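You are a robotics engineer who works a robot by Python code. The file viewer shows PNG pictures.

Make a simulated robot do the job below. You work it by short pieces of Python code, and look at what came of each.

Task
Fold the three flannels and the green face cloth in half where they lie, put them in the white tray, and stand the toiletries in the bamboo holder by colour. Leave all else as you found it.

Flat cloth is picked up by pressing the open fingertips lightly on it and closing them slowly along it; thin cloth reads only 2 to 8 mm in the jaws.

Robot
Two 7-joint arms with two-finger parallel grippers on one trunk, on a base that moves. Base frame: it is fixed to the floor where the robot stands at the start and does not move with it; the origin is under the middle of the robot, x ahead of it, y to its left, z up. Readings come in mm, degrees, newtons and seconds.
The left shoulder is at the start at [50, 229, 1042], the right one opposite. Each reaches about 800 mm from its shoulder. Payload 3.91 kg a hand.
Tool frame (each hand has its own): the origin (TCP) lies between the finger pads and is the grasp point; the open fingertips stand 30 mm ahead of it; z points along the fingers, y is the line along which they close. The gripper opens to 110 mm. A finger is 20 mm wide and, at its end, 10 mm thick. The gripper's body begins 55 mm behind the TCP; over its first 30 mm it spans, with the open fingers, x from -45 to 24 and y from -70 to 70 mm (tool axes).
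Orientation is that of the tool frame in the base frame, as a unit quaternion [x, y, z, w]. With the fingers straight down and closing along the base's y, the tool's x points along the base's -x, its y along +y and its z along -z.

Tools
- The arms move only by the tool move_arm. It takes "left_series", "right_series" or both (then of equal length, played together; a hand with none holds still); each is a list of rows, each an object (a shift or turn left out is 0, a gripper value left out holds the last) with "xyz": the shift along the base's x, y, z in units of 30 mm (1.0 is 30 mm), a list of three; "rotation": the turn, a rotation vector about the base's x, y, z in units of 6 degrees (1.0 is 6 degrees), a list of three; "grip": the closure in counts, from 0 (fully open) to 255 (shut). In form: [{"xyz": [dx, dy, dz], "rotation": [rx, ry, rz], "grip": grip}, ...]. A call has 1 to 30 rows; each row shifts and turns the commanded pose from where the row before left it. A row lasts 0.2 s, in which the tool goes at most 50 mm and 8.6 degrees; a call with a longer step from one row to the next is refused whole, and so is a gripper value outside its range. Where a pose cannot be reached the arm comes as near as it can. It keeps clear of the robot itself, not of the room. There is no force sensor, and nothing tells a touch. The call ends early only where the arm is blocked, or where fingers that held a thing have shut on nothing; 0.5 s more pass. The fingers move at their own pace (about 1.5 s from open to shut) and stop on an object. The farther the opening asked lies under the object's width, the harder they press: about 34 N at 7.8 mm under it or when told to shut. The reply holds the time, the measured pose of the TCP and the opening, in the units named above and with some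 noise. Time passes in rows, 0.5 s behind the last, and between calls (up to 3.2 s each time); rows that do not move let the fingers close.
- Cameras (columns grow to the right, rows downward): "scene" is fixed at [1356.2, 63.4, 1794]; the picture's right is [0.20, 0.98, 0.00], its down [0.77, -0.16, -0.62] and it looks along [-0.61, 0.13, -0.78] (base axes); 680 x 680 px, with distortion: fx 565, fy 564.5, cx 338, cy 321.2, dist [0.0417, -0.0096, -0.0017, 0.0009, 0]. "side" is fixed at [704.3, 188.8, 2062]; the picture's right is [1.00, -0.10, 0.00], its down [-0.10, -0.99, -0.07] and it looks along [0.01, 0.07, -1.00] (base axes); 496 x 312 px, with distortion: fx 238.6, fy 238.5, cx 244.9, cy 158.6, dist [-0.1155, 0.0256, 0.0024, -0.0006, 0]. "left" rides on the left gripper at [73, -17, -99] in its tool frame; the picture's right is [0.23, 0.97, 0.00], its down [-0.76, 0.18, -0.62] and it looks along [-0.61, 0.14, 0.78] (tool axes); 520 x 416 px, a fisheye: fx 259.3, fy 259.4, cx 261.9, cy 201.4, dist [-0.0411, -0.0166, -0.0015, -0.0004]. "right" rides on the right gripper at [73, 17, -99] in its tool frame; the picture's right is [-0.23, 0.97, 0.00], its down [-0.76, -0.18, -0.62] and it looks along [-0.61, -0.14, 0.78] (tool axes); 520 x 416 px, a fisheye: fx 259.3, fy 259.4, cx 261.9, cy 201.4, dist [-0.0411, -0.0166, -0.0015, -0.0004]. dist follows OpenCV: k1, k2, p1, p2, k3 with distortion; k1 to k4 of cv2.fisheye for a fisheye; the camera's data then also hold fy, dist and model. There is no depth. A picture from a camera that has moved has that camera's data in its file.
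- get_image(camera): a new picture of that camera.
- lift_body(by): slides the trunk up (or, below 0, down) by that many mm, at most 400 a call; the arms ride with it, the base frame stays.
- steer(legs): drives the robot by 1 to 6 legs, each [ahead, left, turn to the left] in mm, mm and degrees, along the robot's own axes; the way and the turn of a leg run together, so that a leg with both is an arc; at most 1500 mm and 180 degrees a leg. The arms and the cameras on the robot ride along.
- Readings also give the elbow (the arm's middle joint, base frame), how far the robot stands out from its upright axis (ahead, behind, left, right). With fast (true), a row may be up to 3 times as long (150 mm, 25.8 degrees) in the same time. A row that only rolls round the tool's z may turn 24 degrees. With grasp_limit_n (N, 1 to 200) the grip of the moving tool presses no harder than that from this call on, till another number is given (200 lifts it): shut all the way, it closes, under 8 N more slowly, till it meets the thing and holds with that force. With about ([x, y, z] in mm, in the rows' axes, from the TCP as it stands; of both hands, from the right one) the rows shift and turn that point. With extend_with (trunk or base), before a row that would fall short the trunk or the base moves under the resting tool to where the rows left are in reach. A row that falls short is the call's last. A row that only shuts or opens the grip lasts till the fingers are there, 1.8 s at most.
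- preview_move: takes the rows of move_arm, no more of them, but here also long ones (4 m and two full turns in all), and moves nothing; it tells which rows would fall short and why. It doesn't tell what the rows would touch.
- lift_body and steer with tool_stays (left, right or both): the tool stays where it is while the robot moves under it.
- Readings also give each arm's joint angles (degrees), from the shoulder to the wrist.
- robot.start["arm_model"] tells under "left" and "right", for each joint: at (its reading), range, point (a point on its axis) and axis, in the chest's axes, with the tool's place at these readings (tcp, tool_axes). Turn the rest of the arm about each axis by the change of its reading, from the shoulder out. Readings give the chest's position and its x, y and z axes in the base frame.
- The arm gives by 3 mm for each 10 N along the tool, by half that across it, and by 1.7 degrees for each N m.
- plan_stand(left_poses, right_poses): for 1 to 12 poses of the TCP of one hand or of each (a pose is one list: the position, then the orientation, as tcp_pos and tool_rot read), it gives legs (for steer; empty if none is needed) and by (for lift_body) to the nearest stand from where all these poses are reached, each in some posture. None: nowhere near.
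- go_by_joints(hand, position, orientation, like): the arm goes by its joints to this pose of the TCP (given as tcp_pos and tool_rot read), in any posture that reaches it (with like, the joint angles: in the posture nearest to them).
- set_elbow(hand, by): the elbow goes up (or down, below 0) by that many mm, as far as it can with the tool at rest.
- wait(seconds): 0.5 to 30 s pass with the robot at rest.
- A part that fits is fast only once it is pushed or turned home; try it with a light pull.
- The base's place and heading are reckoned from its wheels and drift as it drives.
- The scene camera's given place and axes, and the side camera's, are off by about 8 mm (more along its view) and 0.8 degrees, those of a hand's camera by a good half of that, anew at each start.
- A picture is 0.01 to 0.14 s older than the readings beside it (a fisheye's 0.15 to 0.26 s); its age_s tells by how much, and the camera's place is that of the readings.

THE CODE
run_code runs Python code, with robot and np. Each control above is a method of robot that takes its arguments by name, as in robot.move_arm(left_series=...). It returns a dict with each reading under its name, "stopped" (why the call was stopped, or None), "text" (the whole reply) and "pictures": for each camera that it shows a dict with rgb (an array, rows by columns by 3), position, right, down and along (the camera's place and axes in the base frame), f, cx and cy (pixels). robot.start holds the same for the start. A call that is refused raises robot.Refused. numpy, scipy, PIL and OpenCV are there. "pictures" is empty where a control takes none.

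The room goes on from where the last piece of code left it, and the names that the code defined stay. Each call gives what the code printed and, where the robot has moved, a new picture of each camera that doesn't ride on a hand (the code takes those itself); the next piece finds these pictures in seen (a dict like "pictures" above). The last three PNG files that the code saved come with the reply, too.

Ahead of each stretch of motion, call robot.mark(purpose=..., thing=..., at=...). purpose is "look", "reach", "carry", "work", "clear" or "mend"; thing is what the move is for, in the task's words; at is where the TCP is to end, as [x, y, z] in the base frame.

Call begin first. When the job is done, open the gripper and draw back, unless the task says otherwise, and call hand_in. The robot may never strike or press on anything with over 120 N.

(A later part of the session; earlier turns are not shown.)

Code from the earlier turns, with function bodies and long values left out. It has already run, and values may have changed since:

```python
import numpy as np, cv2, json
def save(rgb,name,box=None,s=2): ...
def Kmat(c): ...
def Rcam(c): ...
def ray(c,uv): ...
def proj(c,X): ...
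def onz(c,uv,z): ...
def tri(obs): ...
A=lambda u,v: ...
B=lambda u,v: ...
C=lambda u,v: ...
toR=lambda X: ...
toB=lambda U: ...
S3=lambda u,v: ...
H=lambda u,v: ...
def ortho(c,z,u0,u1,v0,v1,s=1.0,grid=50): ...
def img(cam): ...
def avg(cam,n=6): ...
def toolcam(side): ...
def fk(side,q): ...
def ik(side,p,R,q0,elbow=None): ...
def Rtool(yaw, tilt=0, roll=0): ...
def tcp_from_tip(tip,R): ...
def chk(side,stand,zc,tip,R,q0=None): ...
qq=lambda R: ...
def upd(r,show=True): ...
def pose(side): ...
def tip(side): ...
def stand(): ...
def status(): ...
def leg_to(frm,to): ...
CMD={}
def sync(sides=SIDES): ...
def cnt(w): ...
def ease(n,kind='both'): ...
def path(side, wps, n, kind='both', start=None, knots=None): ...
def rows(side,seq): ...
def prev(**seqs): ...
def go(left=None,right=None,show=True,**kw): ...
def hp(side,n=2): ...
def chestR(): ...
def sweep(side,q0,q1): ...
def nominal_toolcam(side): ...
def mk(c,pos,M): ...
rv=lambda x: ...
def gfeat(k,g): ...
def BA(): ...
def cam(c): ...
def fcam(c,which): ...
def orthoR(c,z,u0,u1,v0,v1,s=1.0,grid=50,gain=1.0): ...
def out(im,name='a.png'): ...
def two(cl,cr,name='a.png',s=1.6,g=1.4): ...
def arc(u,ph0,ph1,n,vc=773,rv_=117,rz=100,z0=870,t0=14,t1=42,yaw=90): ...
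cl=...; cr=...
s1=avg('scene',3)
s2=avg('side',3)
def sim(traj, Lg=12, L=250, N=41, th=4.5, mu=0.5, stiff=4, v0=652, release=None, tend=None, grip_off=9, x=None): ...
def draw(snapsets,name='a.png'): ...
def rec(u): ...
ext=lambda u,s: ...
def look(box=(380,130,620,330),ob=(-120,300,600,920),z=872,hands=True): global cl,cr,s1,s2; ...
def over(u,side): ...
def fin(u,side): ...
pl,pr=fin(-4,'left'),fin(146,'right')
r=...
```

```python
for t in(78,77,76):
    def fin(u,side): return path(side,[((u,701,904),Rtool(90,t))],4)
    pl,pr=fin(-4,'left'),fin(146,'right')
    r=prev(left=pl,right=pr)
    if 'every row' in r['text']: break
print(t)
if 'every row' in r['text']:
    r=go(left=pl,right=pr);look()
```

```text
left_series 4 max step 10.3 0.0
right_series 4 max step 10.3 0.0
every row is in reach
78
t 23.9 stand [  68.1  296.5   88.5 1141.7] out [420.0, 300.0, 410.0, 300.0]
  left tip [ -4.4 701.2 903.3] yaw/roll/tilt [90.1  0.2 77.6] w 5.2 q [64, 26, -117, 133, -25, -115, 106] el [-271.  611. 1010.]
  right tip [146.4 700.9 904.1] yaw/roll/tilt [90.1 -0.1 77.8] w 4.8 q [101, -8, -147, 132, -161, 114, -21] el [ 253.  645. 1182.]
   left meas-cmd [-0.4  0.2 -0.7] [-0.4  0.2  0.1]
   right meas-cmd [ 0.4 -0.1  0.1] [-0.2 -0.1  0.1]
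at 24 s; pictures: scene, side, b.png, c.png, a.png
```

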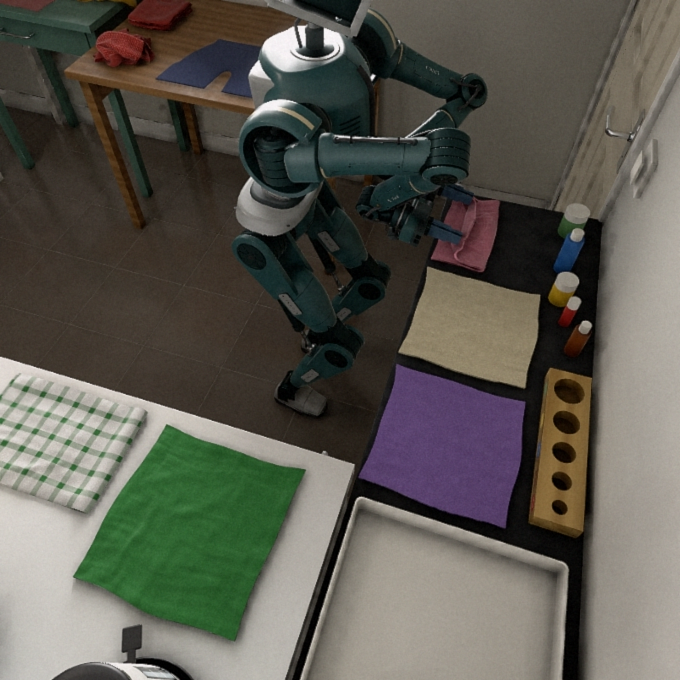

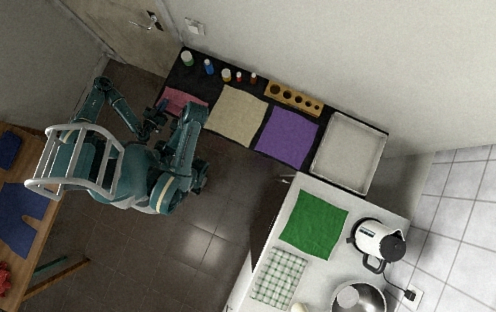

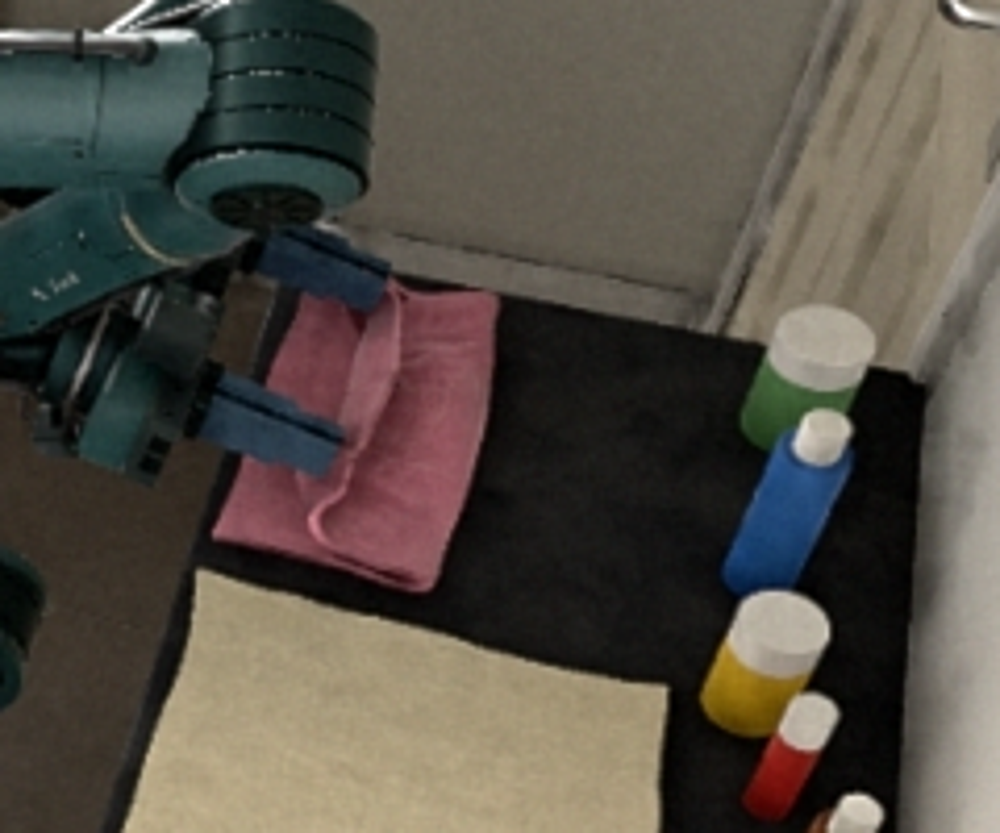

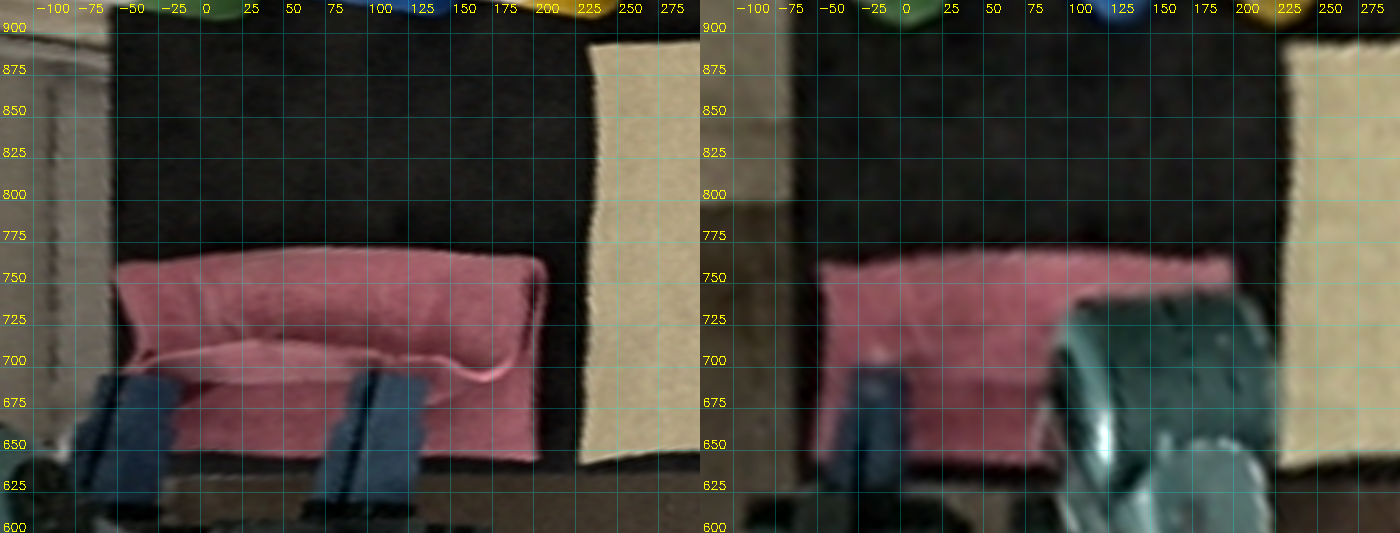

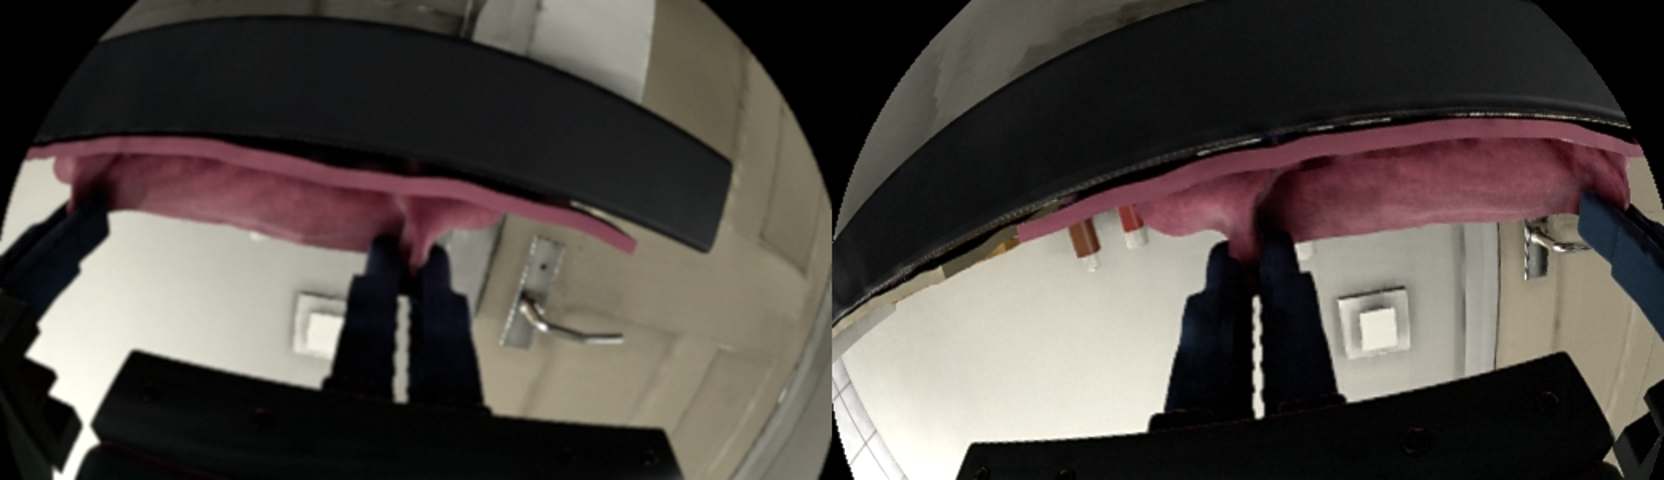

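```python
def rel(u,sg,side):
    t0,R_=CMD[side]
    a=[(t0+[sg*4,0,0],R_,50),(t0+[sg*9,0,0],R_,50),(t0+[sg*14,-3,1],Rtool(90,77),50)]
    return a+path(side,[((u+sg*18,675,920),Rtool(90,64)),((u+sg*20,660,975),Rtool(90,38))],9,start=a[-1][:2])
pl,pr=rel(-4,-1,'left'),rel(146,1,'right')
r=prev(left=pl,right=pr)
if 'every row' in r['text']:
    robot.mark(purpose='clear',thing='pink flannel',at=toB(tcp_from_tip(pr[-1][0],pr[-1][1])).tolist())
    r=go(left=pl,right=pr);look()
```

```text
left_series 12 max step 14.7 5.4
right_series 12 max step 14.7 5.4
left hand would fall short: row 7, 8, 9, 10, 11, 12 (row 7: joint 4, 6 at its end (1 is at the shoulder); short by 10.0 mm and 4.0 degrees; the last pose is in reach with the trunk moved by -50.0 mm; with extend_with the robot looks for a place from which the rows are in reach)
right hand would fall short: row 7, 8, 9, 10, 11 (row 7: joint 4 at its end (1 is at the shoulder); short by 6.0 mm and 3.0 degrees; another posture of the arm reaches the last pose; with extend_with the robot looks for a place from which the rows are in reach)
at 24 s; pictures: scene, side
```

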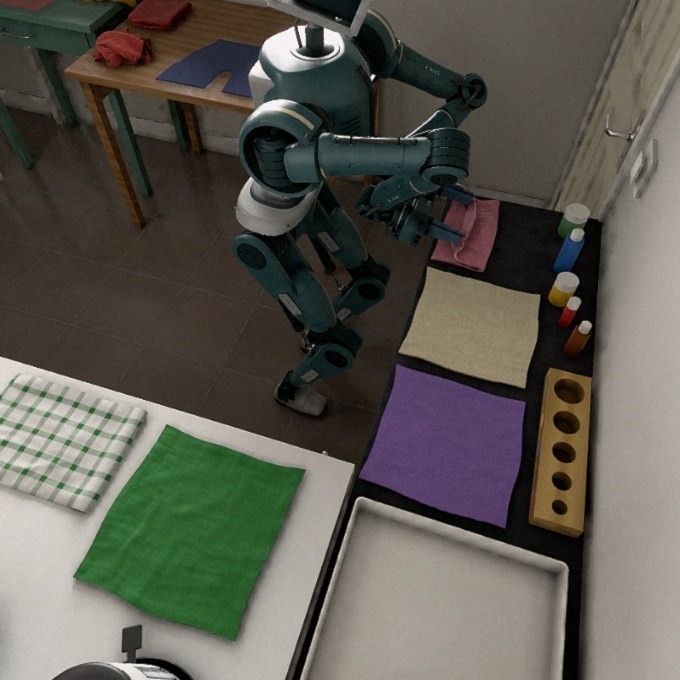

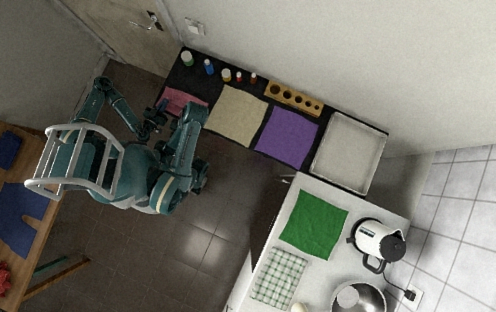

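```python
def rel(u,sg,side):
    t0,R_=CMD[side]
    a=[(t0+[sg*3,0,0],R_,50),(t0+[sg*7,0,0],R_,50),(t0+[sg*10,-3,1],Rtool(90,76.5),50)]
    return a+path(side,[((u+sg*10,688,917),Rtool(90,69)),((u+sg*10,692,940),Rtool(90,52)),((u+sg*12,705,975),Rtool(90,30))],10,start=a[-1][:2])
pl,pr=rel(-4,-1,'left'),rel(146,1,'right')
r=prev(left=pl,right=pr)
if 'every row' in r['text']:
    robot.mark(purpose='clear',thing='pink flannel',at=toB(tcp_from_tip(pr[-1][0],pr[-1][1])).tolist())
    r=go(left=pl,right=pr);look()
```

```text
left_series 13 max step 12.5 5.7
right_series 13 max step 12.5 5.7
every row is in reach
t 27.0 stand [  68.1  296.4   88.5 1142. ] out [420.0, 300.0, 450.0, 410.0]
  left tip [-16.6 704.5 974.5] yaw/roll/tilt [90.1  0.3 29.8] w 49.8 q [78, 33, -73, 132, 58, -108, 90] el [-305.  622. 1090.]
  right tip [158.5 704.5 975.8] yaw/roll/tilt [90.3 -0.1 30.1] w 50.4 q [130, 24, -123, 131, -103, 62, -74] el [ 416.  567. 1319.]
   left meas-cmd [-0.6 -0.5 -0.5] [-0.2  0.3  0.1]
   right meas-cmd [ 0.5 -0.5  0.8] [ 0.1 -0.1  0.3]
at 27 s; pictures: scene, side, b.png, c.png, a.png
```

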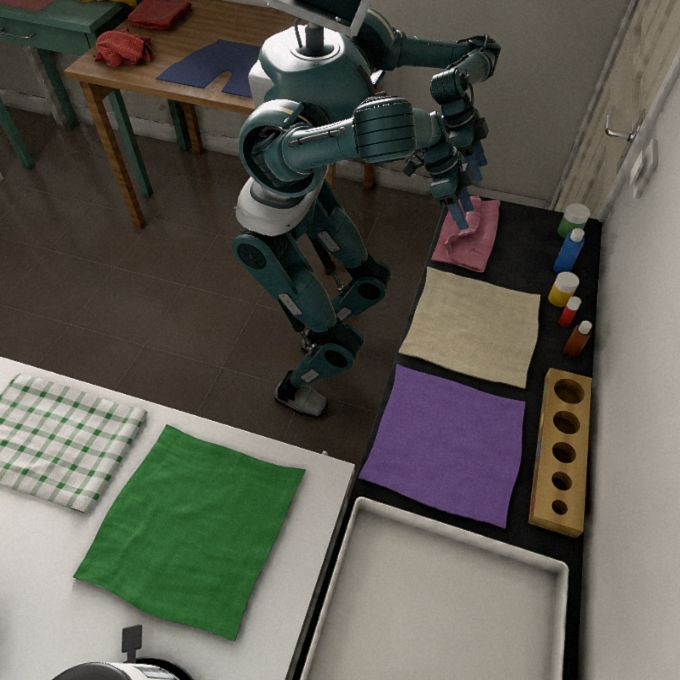

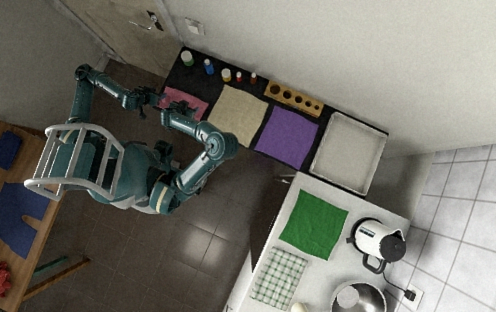

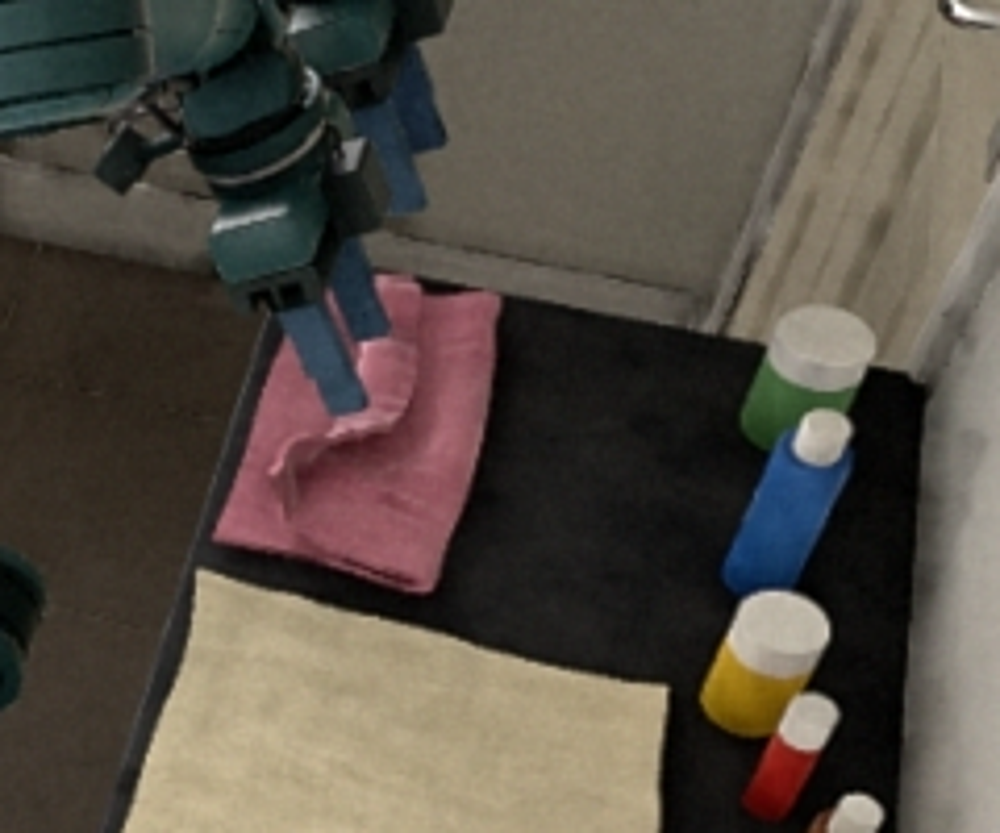

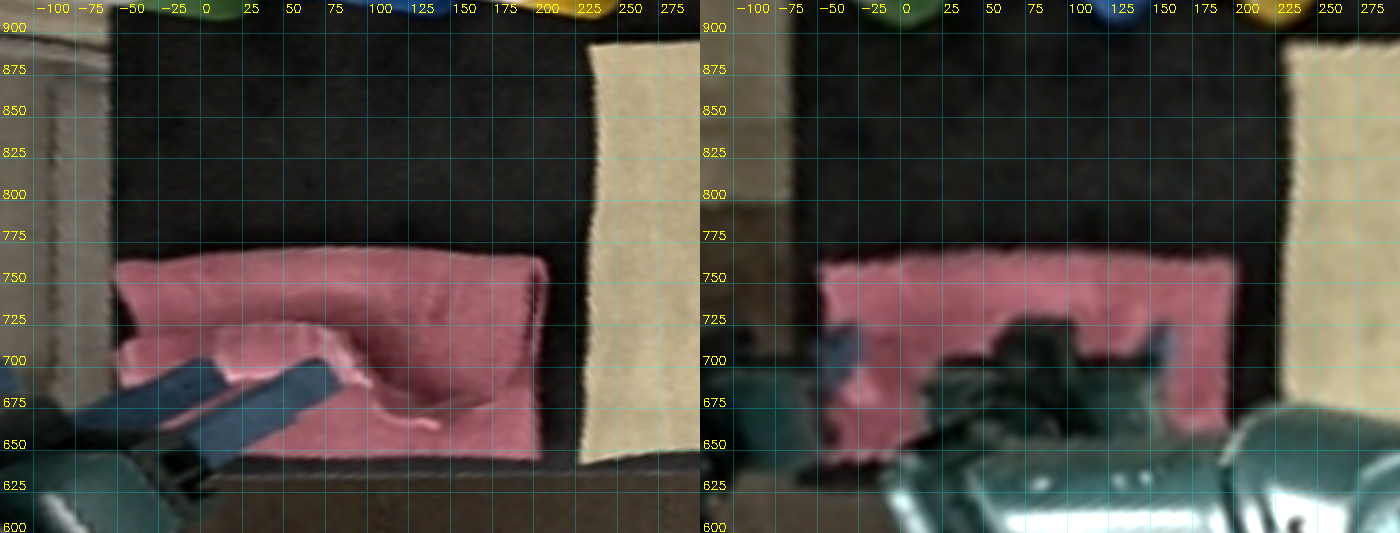

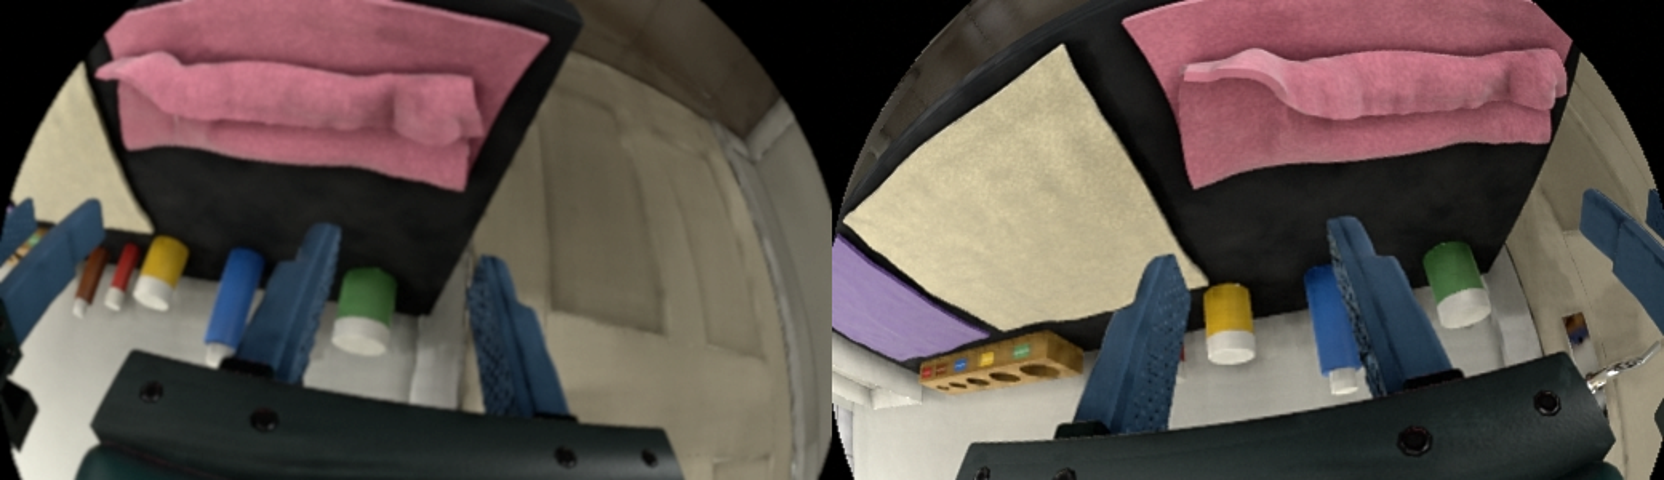

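```python
cl,cr=hp('left',4),hp('right',4)
save(np.clip(cl['rgb']*1.5,0,255),'a.png',(40,0,360,140),4.5)
save(np.clip(cr['rgb']*1.3,0,255),'b.png',(170,0,490,140),4.5)
s1=avg('scene',6);save(np.clip(s1['rgb']*1.4,0,255),'c.png',(420,185,520,285),10)
```

```text
at 27 s; pictures: a.png, b.png, c.png
```

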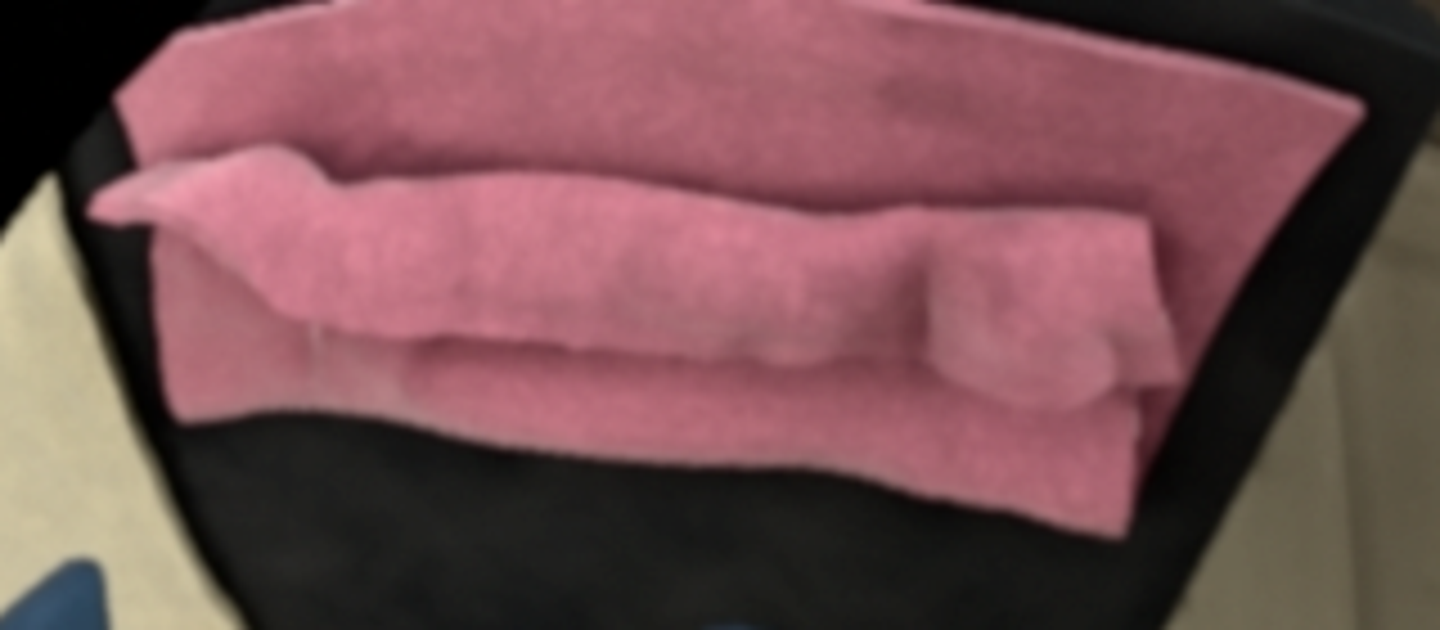

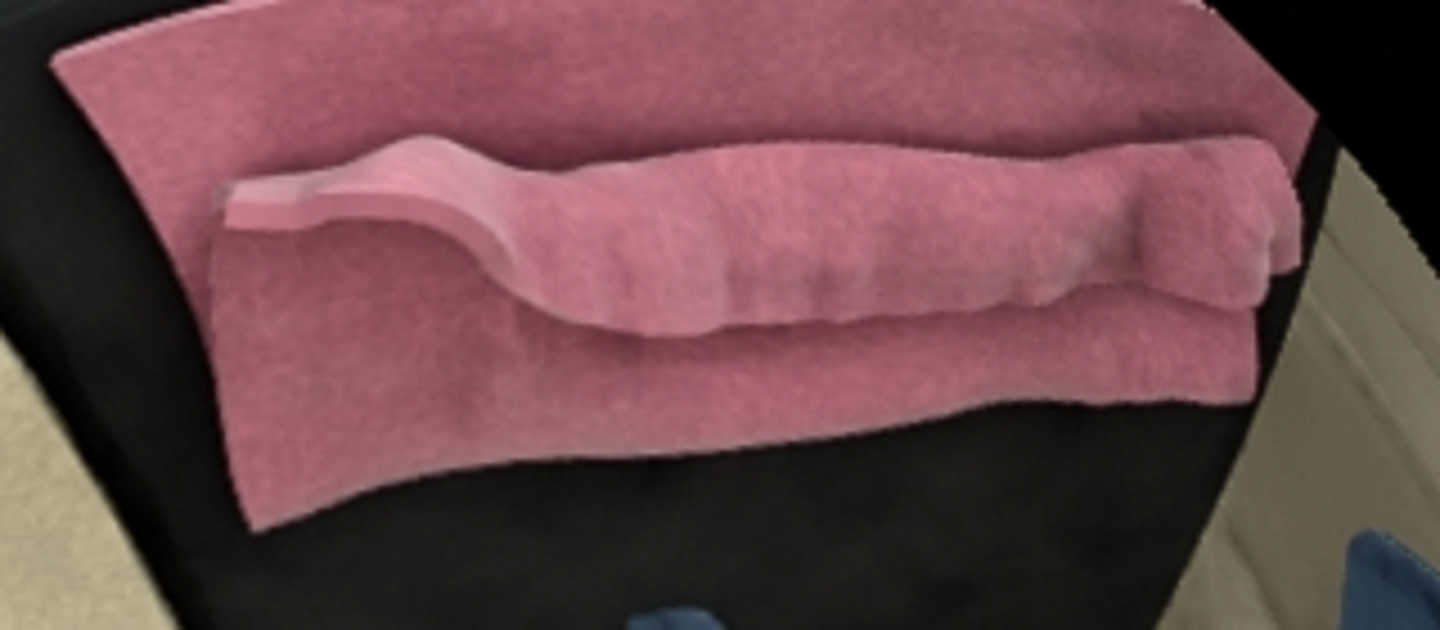

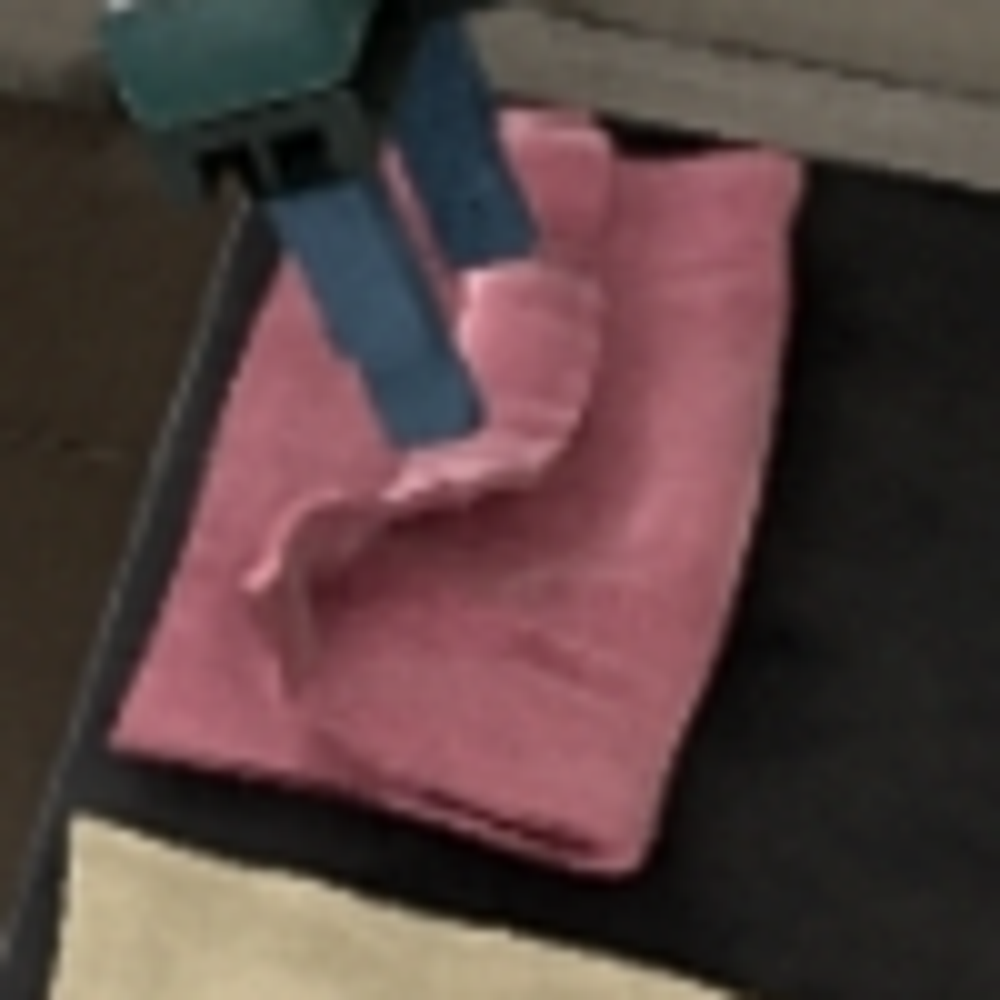

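```python
def cr_(box,s): return lambda u,v:(box[0]+(u+.5)/s-.5,box[1]+(v+.5)/s-.5)
fa,fb,fc=cr_((40,0),4.5),cr_((170,0),4.5),cr_((420,185),10)
CL,CR=cam(cl),cam(cr)
for k,(a,b) in {'flapL':((1178,382),(1298,265)),'flapR':((90,210),(226,215)),'foldL':((1125,540),(1255,402)),'foldR':((180,420),(255,532)),'bumpL':((1050,410),(1225,308)),'mid':((440,338),(725,330)),'mid2':((800,365),(1040,303)),'curlL':((1145,217),(1262,140))}.items():
    X,e=tri([(CL,fa(*a)),(CR,fb(*b))]);print(k,X.round(1),np.round(e,1))
out(np.vstack([orthoR(c,z,-100,240,620,820,2.2,20,1.5) for z in(875,) for c in(CL,CR)]))
```

```text
flapL [-48.8 719.9 878.7] [0. 0.]
flapR [173.6 680.2 894. ] [0.5 0.5]
foldL [-53.1 770.4 877.8] [0. 0.]
foldR [200.1 781.3 867. ] [0.8 0.8]
bumpL [-27.5 734.9 879.9] [0.4 0.4]
mid [ 96.7 732.  885.3] [0.1 0.1]
mid2 [ 22.6 738.9 875.9] [0.3 0.3]
curlL [-33.  688.6 871.7] [0.2 0.2]
at 27 s; pictures: a.png
```

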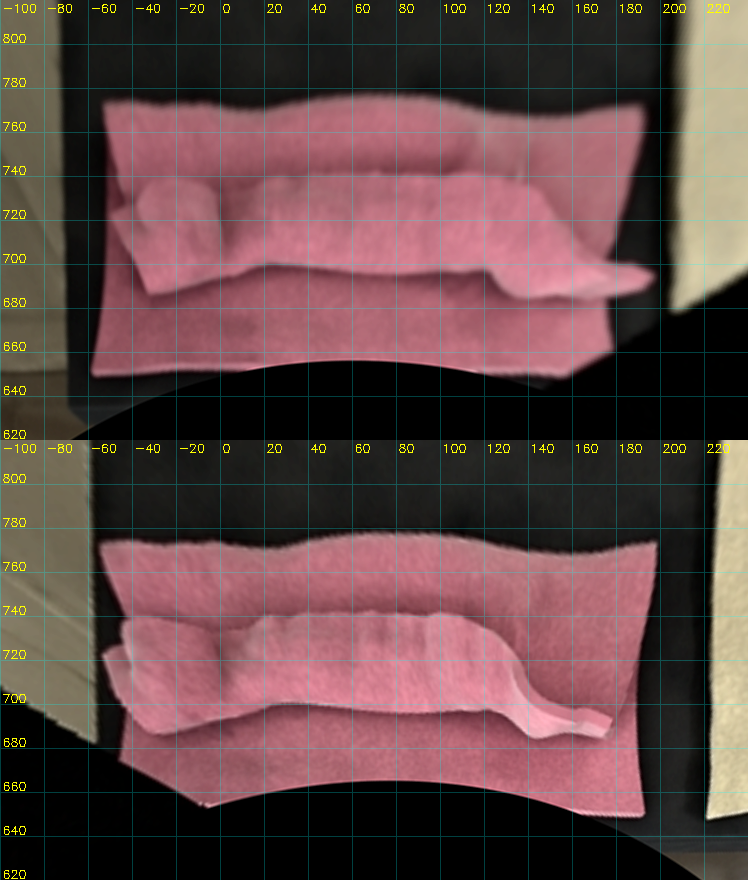

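```python
Rs_=Rtool(90,12)
a=path('right',[((132,748,925),Rs_,66),((128,752,879),Rs_,66)],7)
b=path('right',[((128,665,879),Rs_,66),((128,652,890),Rs_,66)],8,start=a[-1][:2])
c=path('right',[((135,665,935),Rtool(90,14),66)],3,start=b[-1][:2])
pr=a+b+c
r=prev(right=pr)
if 'every row' in r['text']:
    robot.mark(purpose='mend',thing='pink flannel',at=toB(tcp_from_tip(b[-1][0],b[-1][1])).tolist())
    r=go(right=pr);look()
```

```text
right_series 18 max step 22.0 5.0
every row is in reach
t 31.1 stand [  68.   296.4   88.5 1142.1] out [410.0, 300.0, 450.0, 380.0]
  left tip [-16.6 704.4 974.4] yaw/roll/tilt [90.1  0.4 29.9] w 49.8 q [78, 33, -73, 132, 58, -108, 90] el [-305.  622. 1090.]
  right tip [135.6 665.1 935.7] yaw/roll/tilt [89.8 -0.  13.9] w 66.5 q [123, 20, -120, 125, -88, 61, -82] el [ 397.  592. 1295.]
   right meas-cmd [0.6 0.1 0.7] [-0.1 -0.  -0.2]
at 31 s; pictures: scene, side, b.png, c.png, a.png
```

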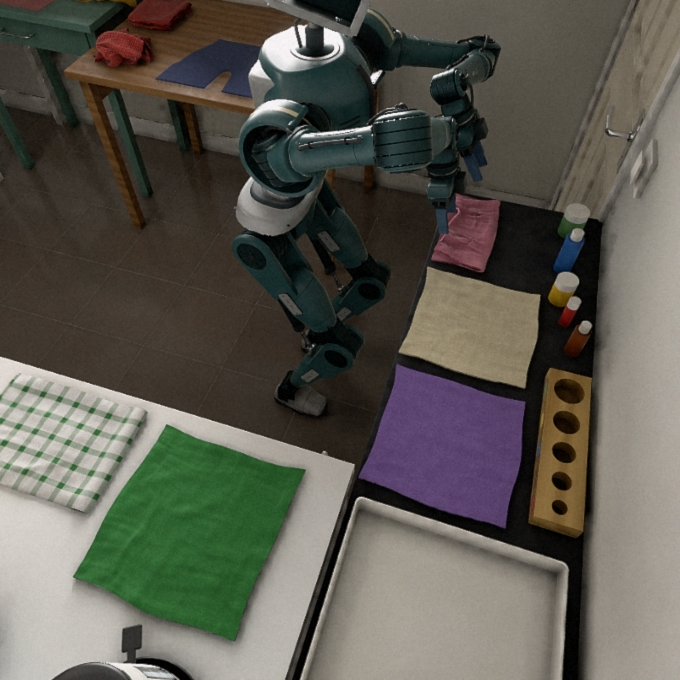

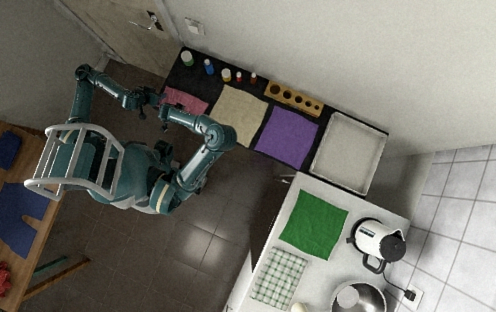

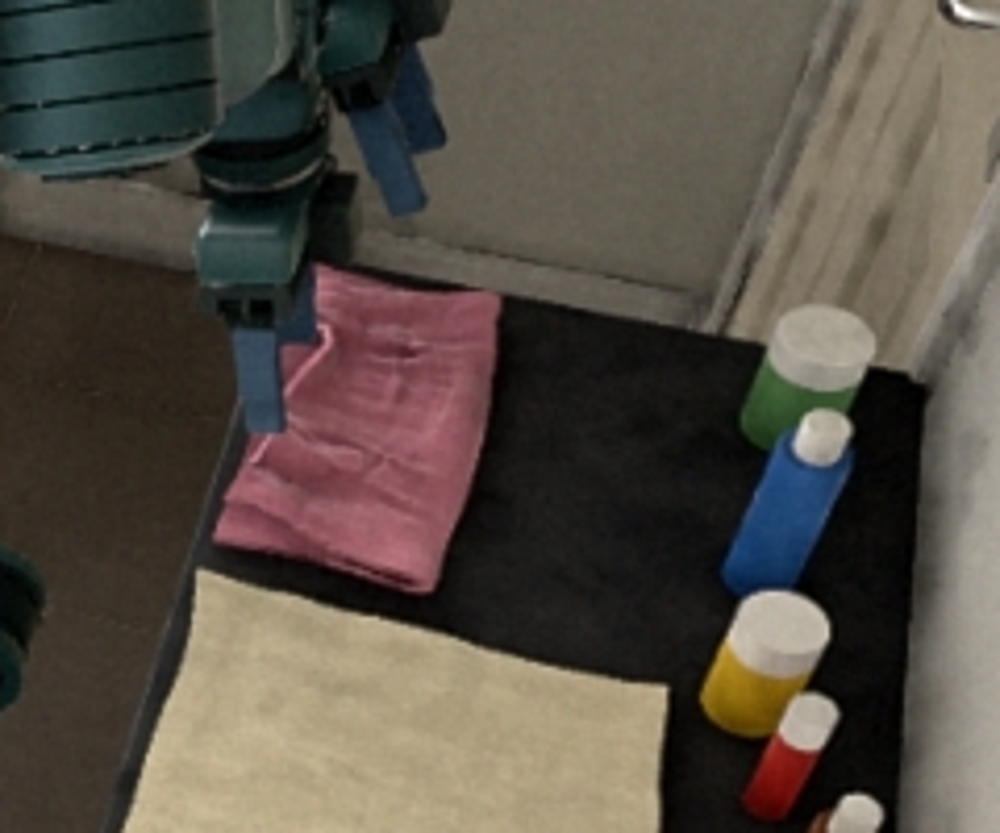

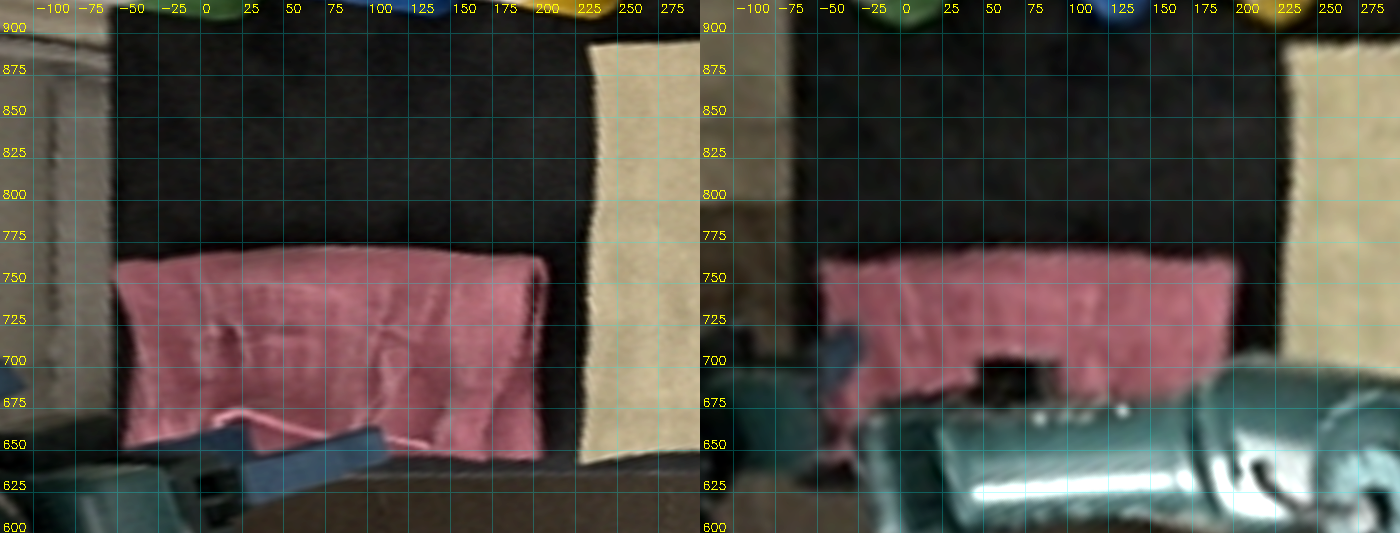

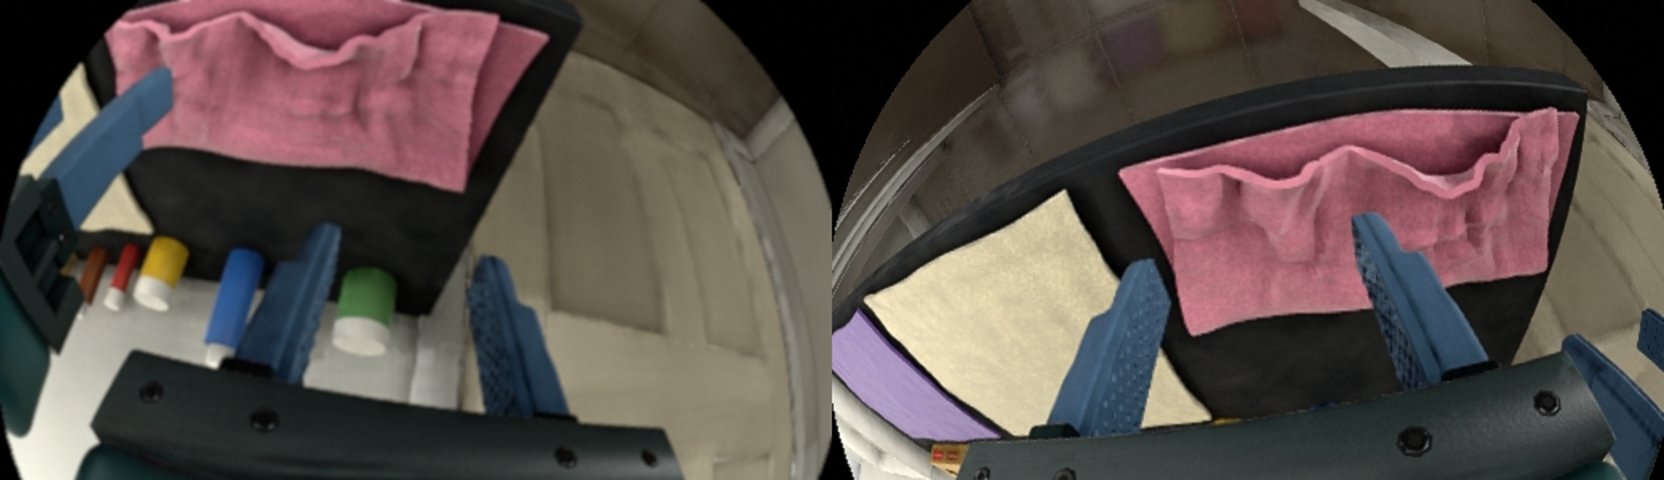

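```python
out(np.vstack([orthoR(c,872,-100,240,610,810,3.2,20,1.4) for c in(cam(cl),cam(cr))]))
f2=lambda u,v:((u+.5)/1.6-.5,(v+.5)/1.6-.5)
g2=lambda u,v:((u+.5)/1.6-.5-520,(v+.5)/1.6-.5)
for k,(a,b) in {'topL':((499,15),(1556,109)),'botL':((548,36),(1579,115)),'ruffle':((315,66),(1455,195)),'dip':((245,15),(1351,148)),'topR':((112,20),(1160,171))}.items():
    X,e=tri([(cam(cl),f2(*a)),(cam(cr),g2(*b))]);print(k,X.round(1),np.round(e,1))
```

```text
topL [-35.1 651.1 868.4] [1.2 1.2]
botL [-61.3 655.7 863.6] [1.3 1.3]
ruffle [ 40.4 690.3 886.6] [1.2 1.2]
dip [ 86.  671.8 863.2] [0.3 0.3]
topR [173.6 655.5 871.4] [1.6 1.6]
at 31 s; pictures: a.png
```

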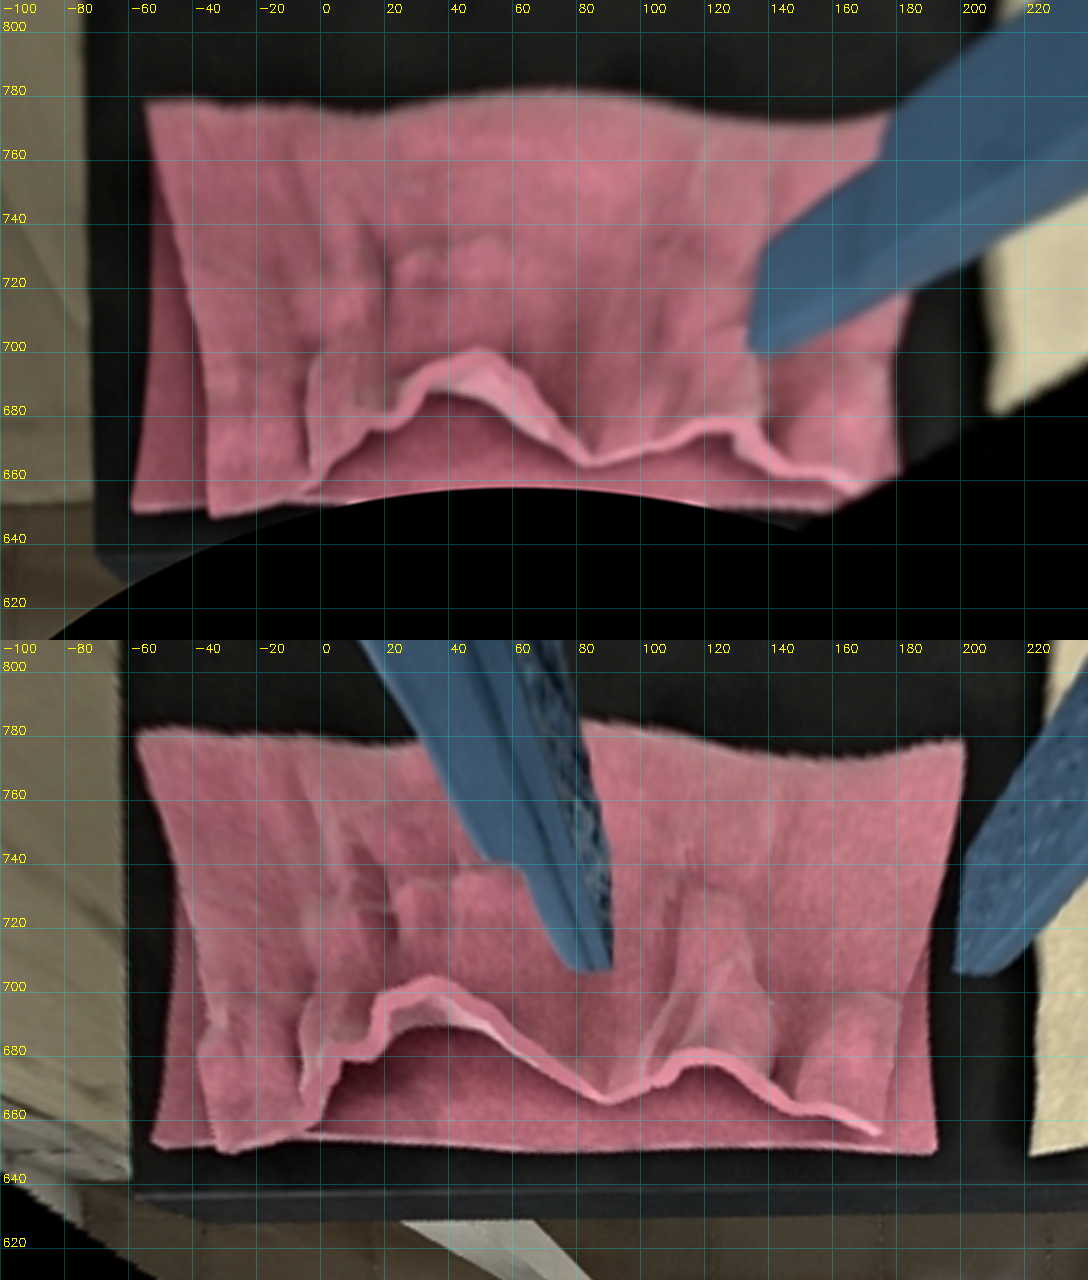

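```python
Rs_=Rtool(90,6)
pl=path('left',[((-21,672,905),Rs_,12),((-21,668,870.5),Rs_,12)],7)
pr=path('right',[((157,668,900),Rs_,12),((159,668,870.5),Rs_,12)],7)
r=prev(left=pl,right=pr)
if 'every row' in r['text']:
    robot.mark(purpose='work',thing='pink flannel',at=toB(tcp_from_tip((180,668,871),Rs_)).tolist())
    r=go(left=pl,right=pr)
    dl,dr=tip('left')[2]-870.5,tip('right')[2]-870.5
    if 0.8<dl<4.5 and 0.8<dr<4.5:
        zl,zr=870.5+dl-1.5,870.5+dr-1.8
        pl=path('left',[((-46,668,zl),Rs_,12)],4,'none');pr=path('right',[((179,668,zr),Rs_,12)],4,'none')
        pl+=path('left',[((-46,670,900),Rs_,12),((-40,690,950),Rtool(90,8),50)],4,start=pl[-1][:2]);pr+=path('right',[((179,670,900),Rs_,12),((175,690,950),Rtool(90,8),50)],4,start=pr[-1][:2])
        r=go(left=pl,right=pr)
    look()
```

```text
left_series 7 max step 22.7 5.7
right_series 7 max step 13.6 2.5
every row is in reach
t 32.9 stand [  68.2  296.2   88.5 1141.6] out [410.0, 300.0, 460.0, 400.0]
  left tip [-21.4 668.  870.9] yaw/roll/tilt [90.1  0.1  5.8] w 11.8 q [73, 36, -82, 122, 71, -95, 86] el [-318.  609. 1065.]
  right tip [159.3 667.6 871.7] yaw/roll/tilt [89.8  0.3  6.2] w 12.0 q [115, 23, -126, 120, -89, 56, -89] el [ 411.  608. 1252.]
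   left meas-cmd [-0.4  0.   0.4] [-0.2  0.1  0.1]
   right meas-cmd [ 0.3 -0.4  1.2] [ 0.2  0.3 -0.2]
at 33 s; pictures: scene, side, b.png, c.png, a.png
```

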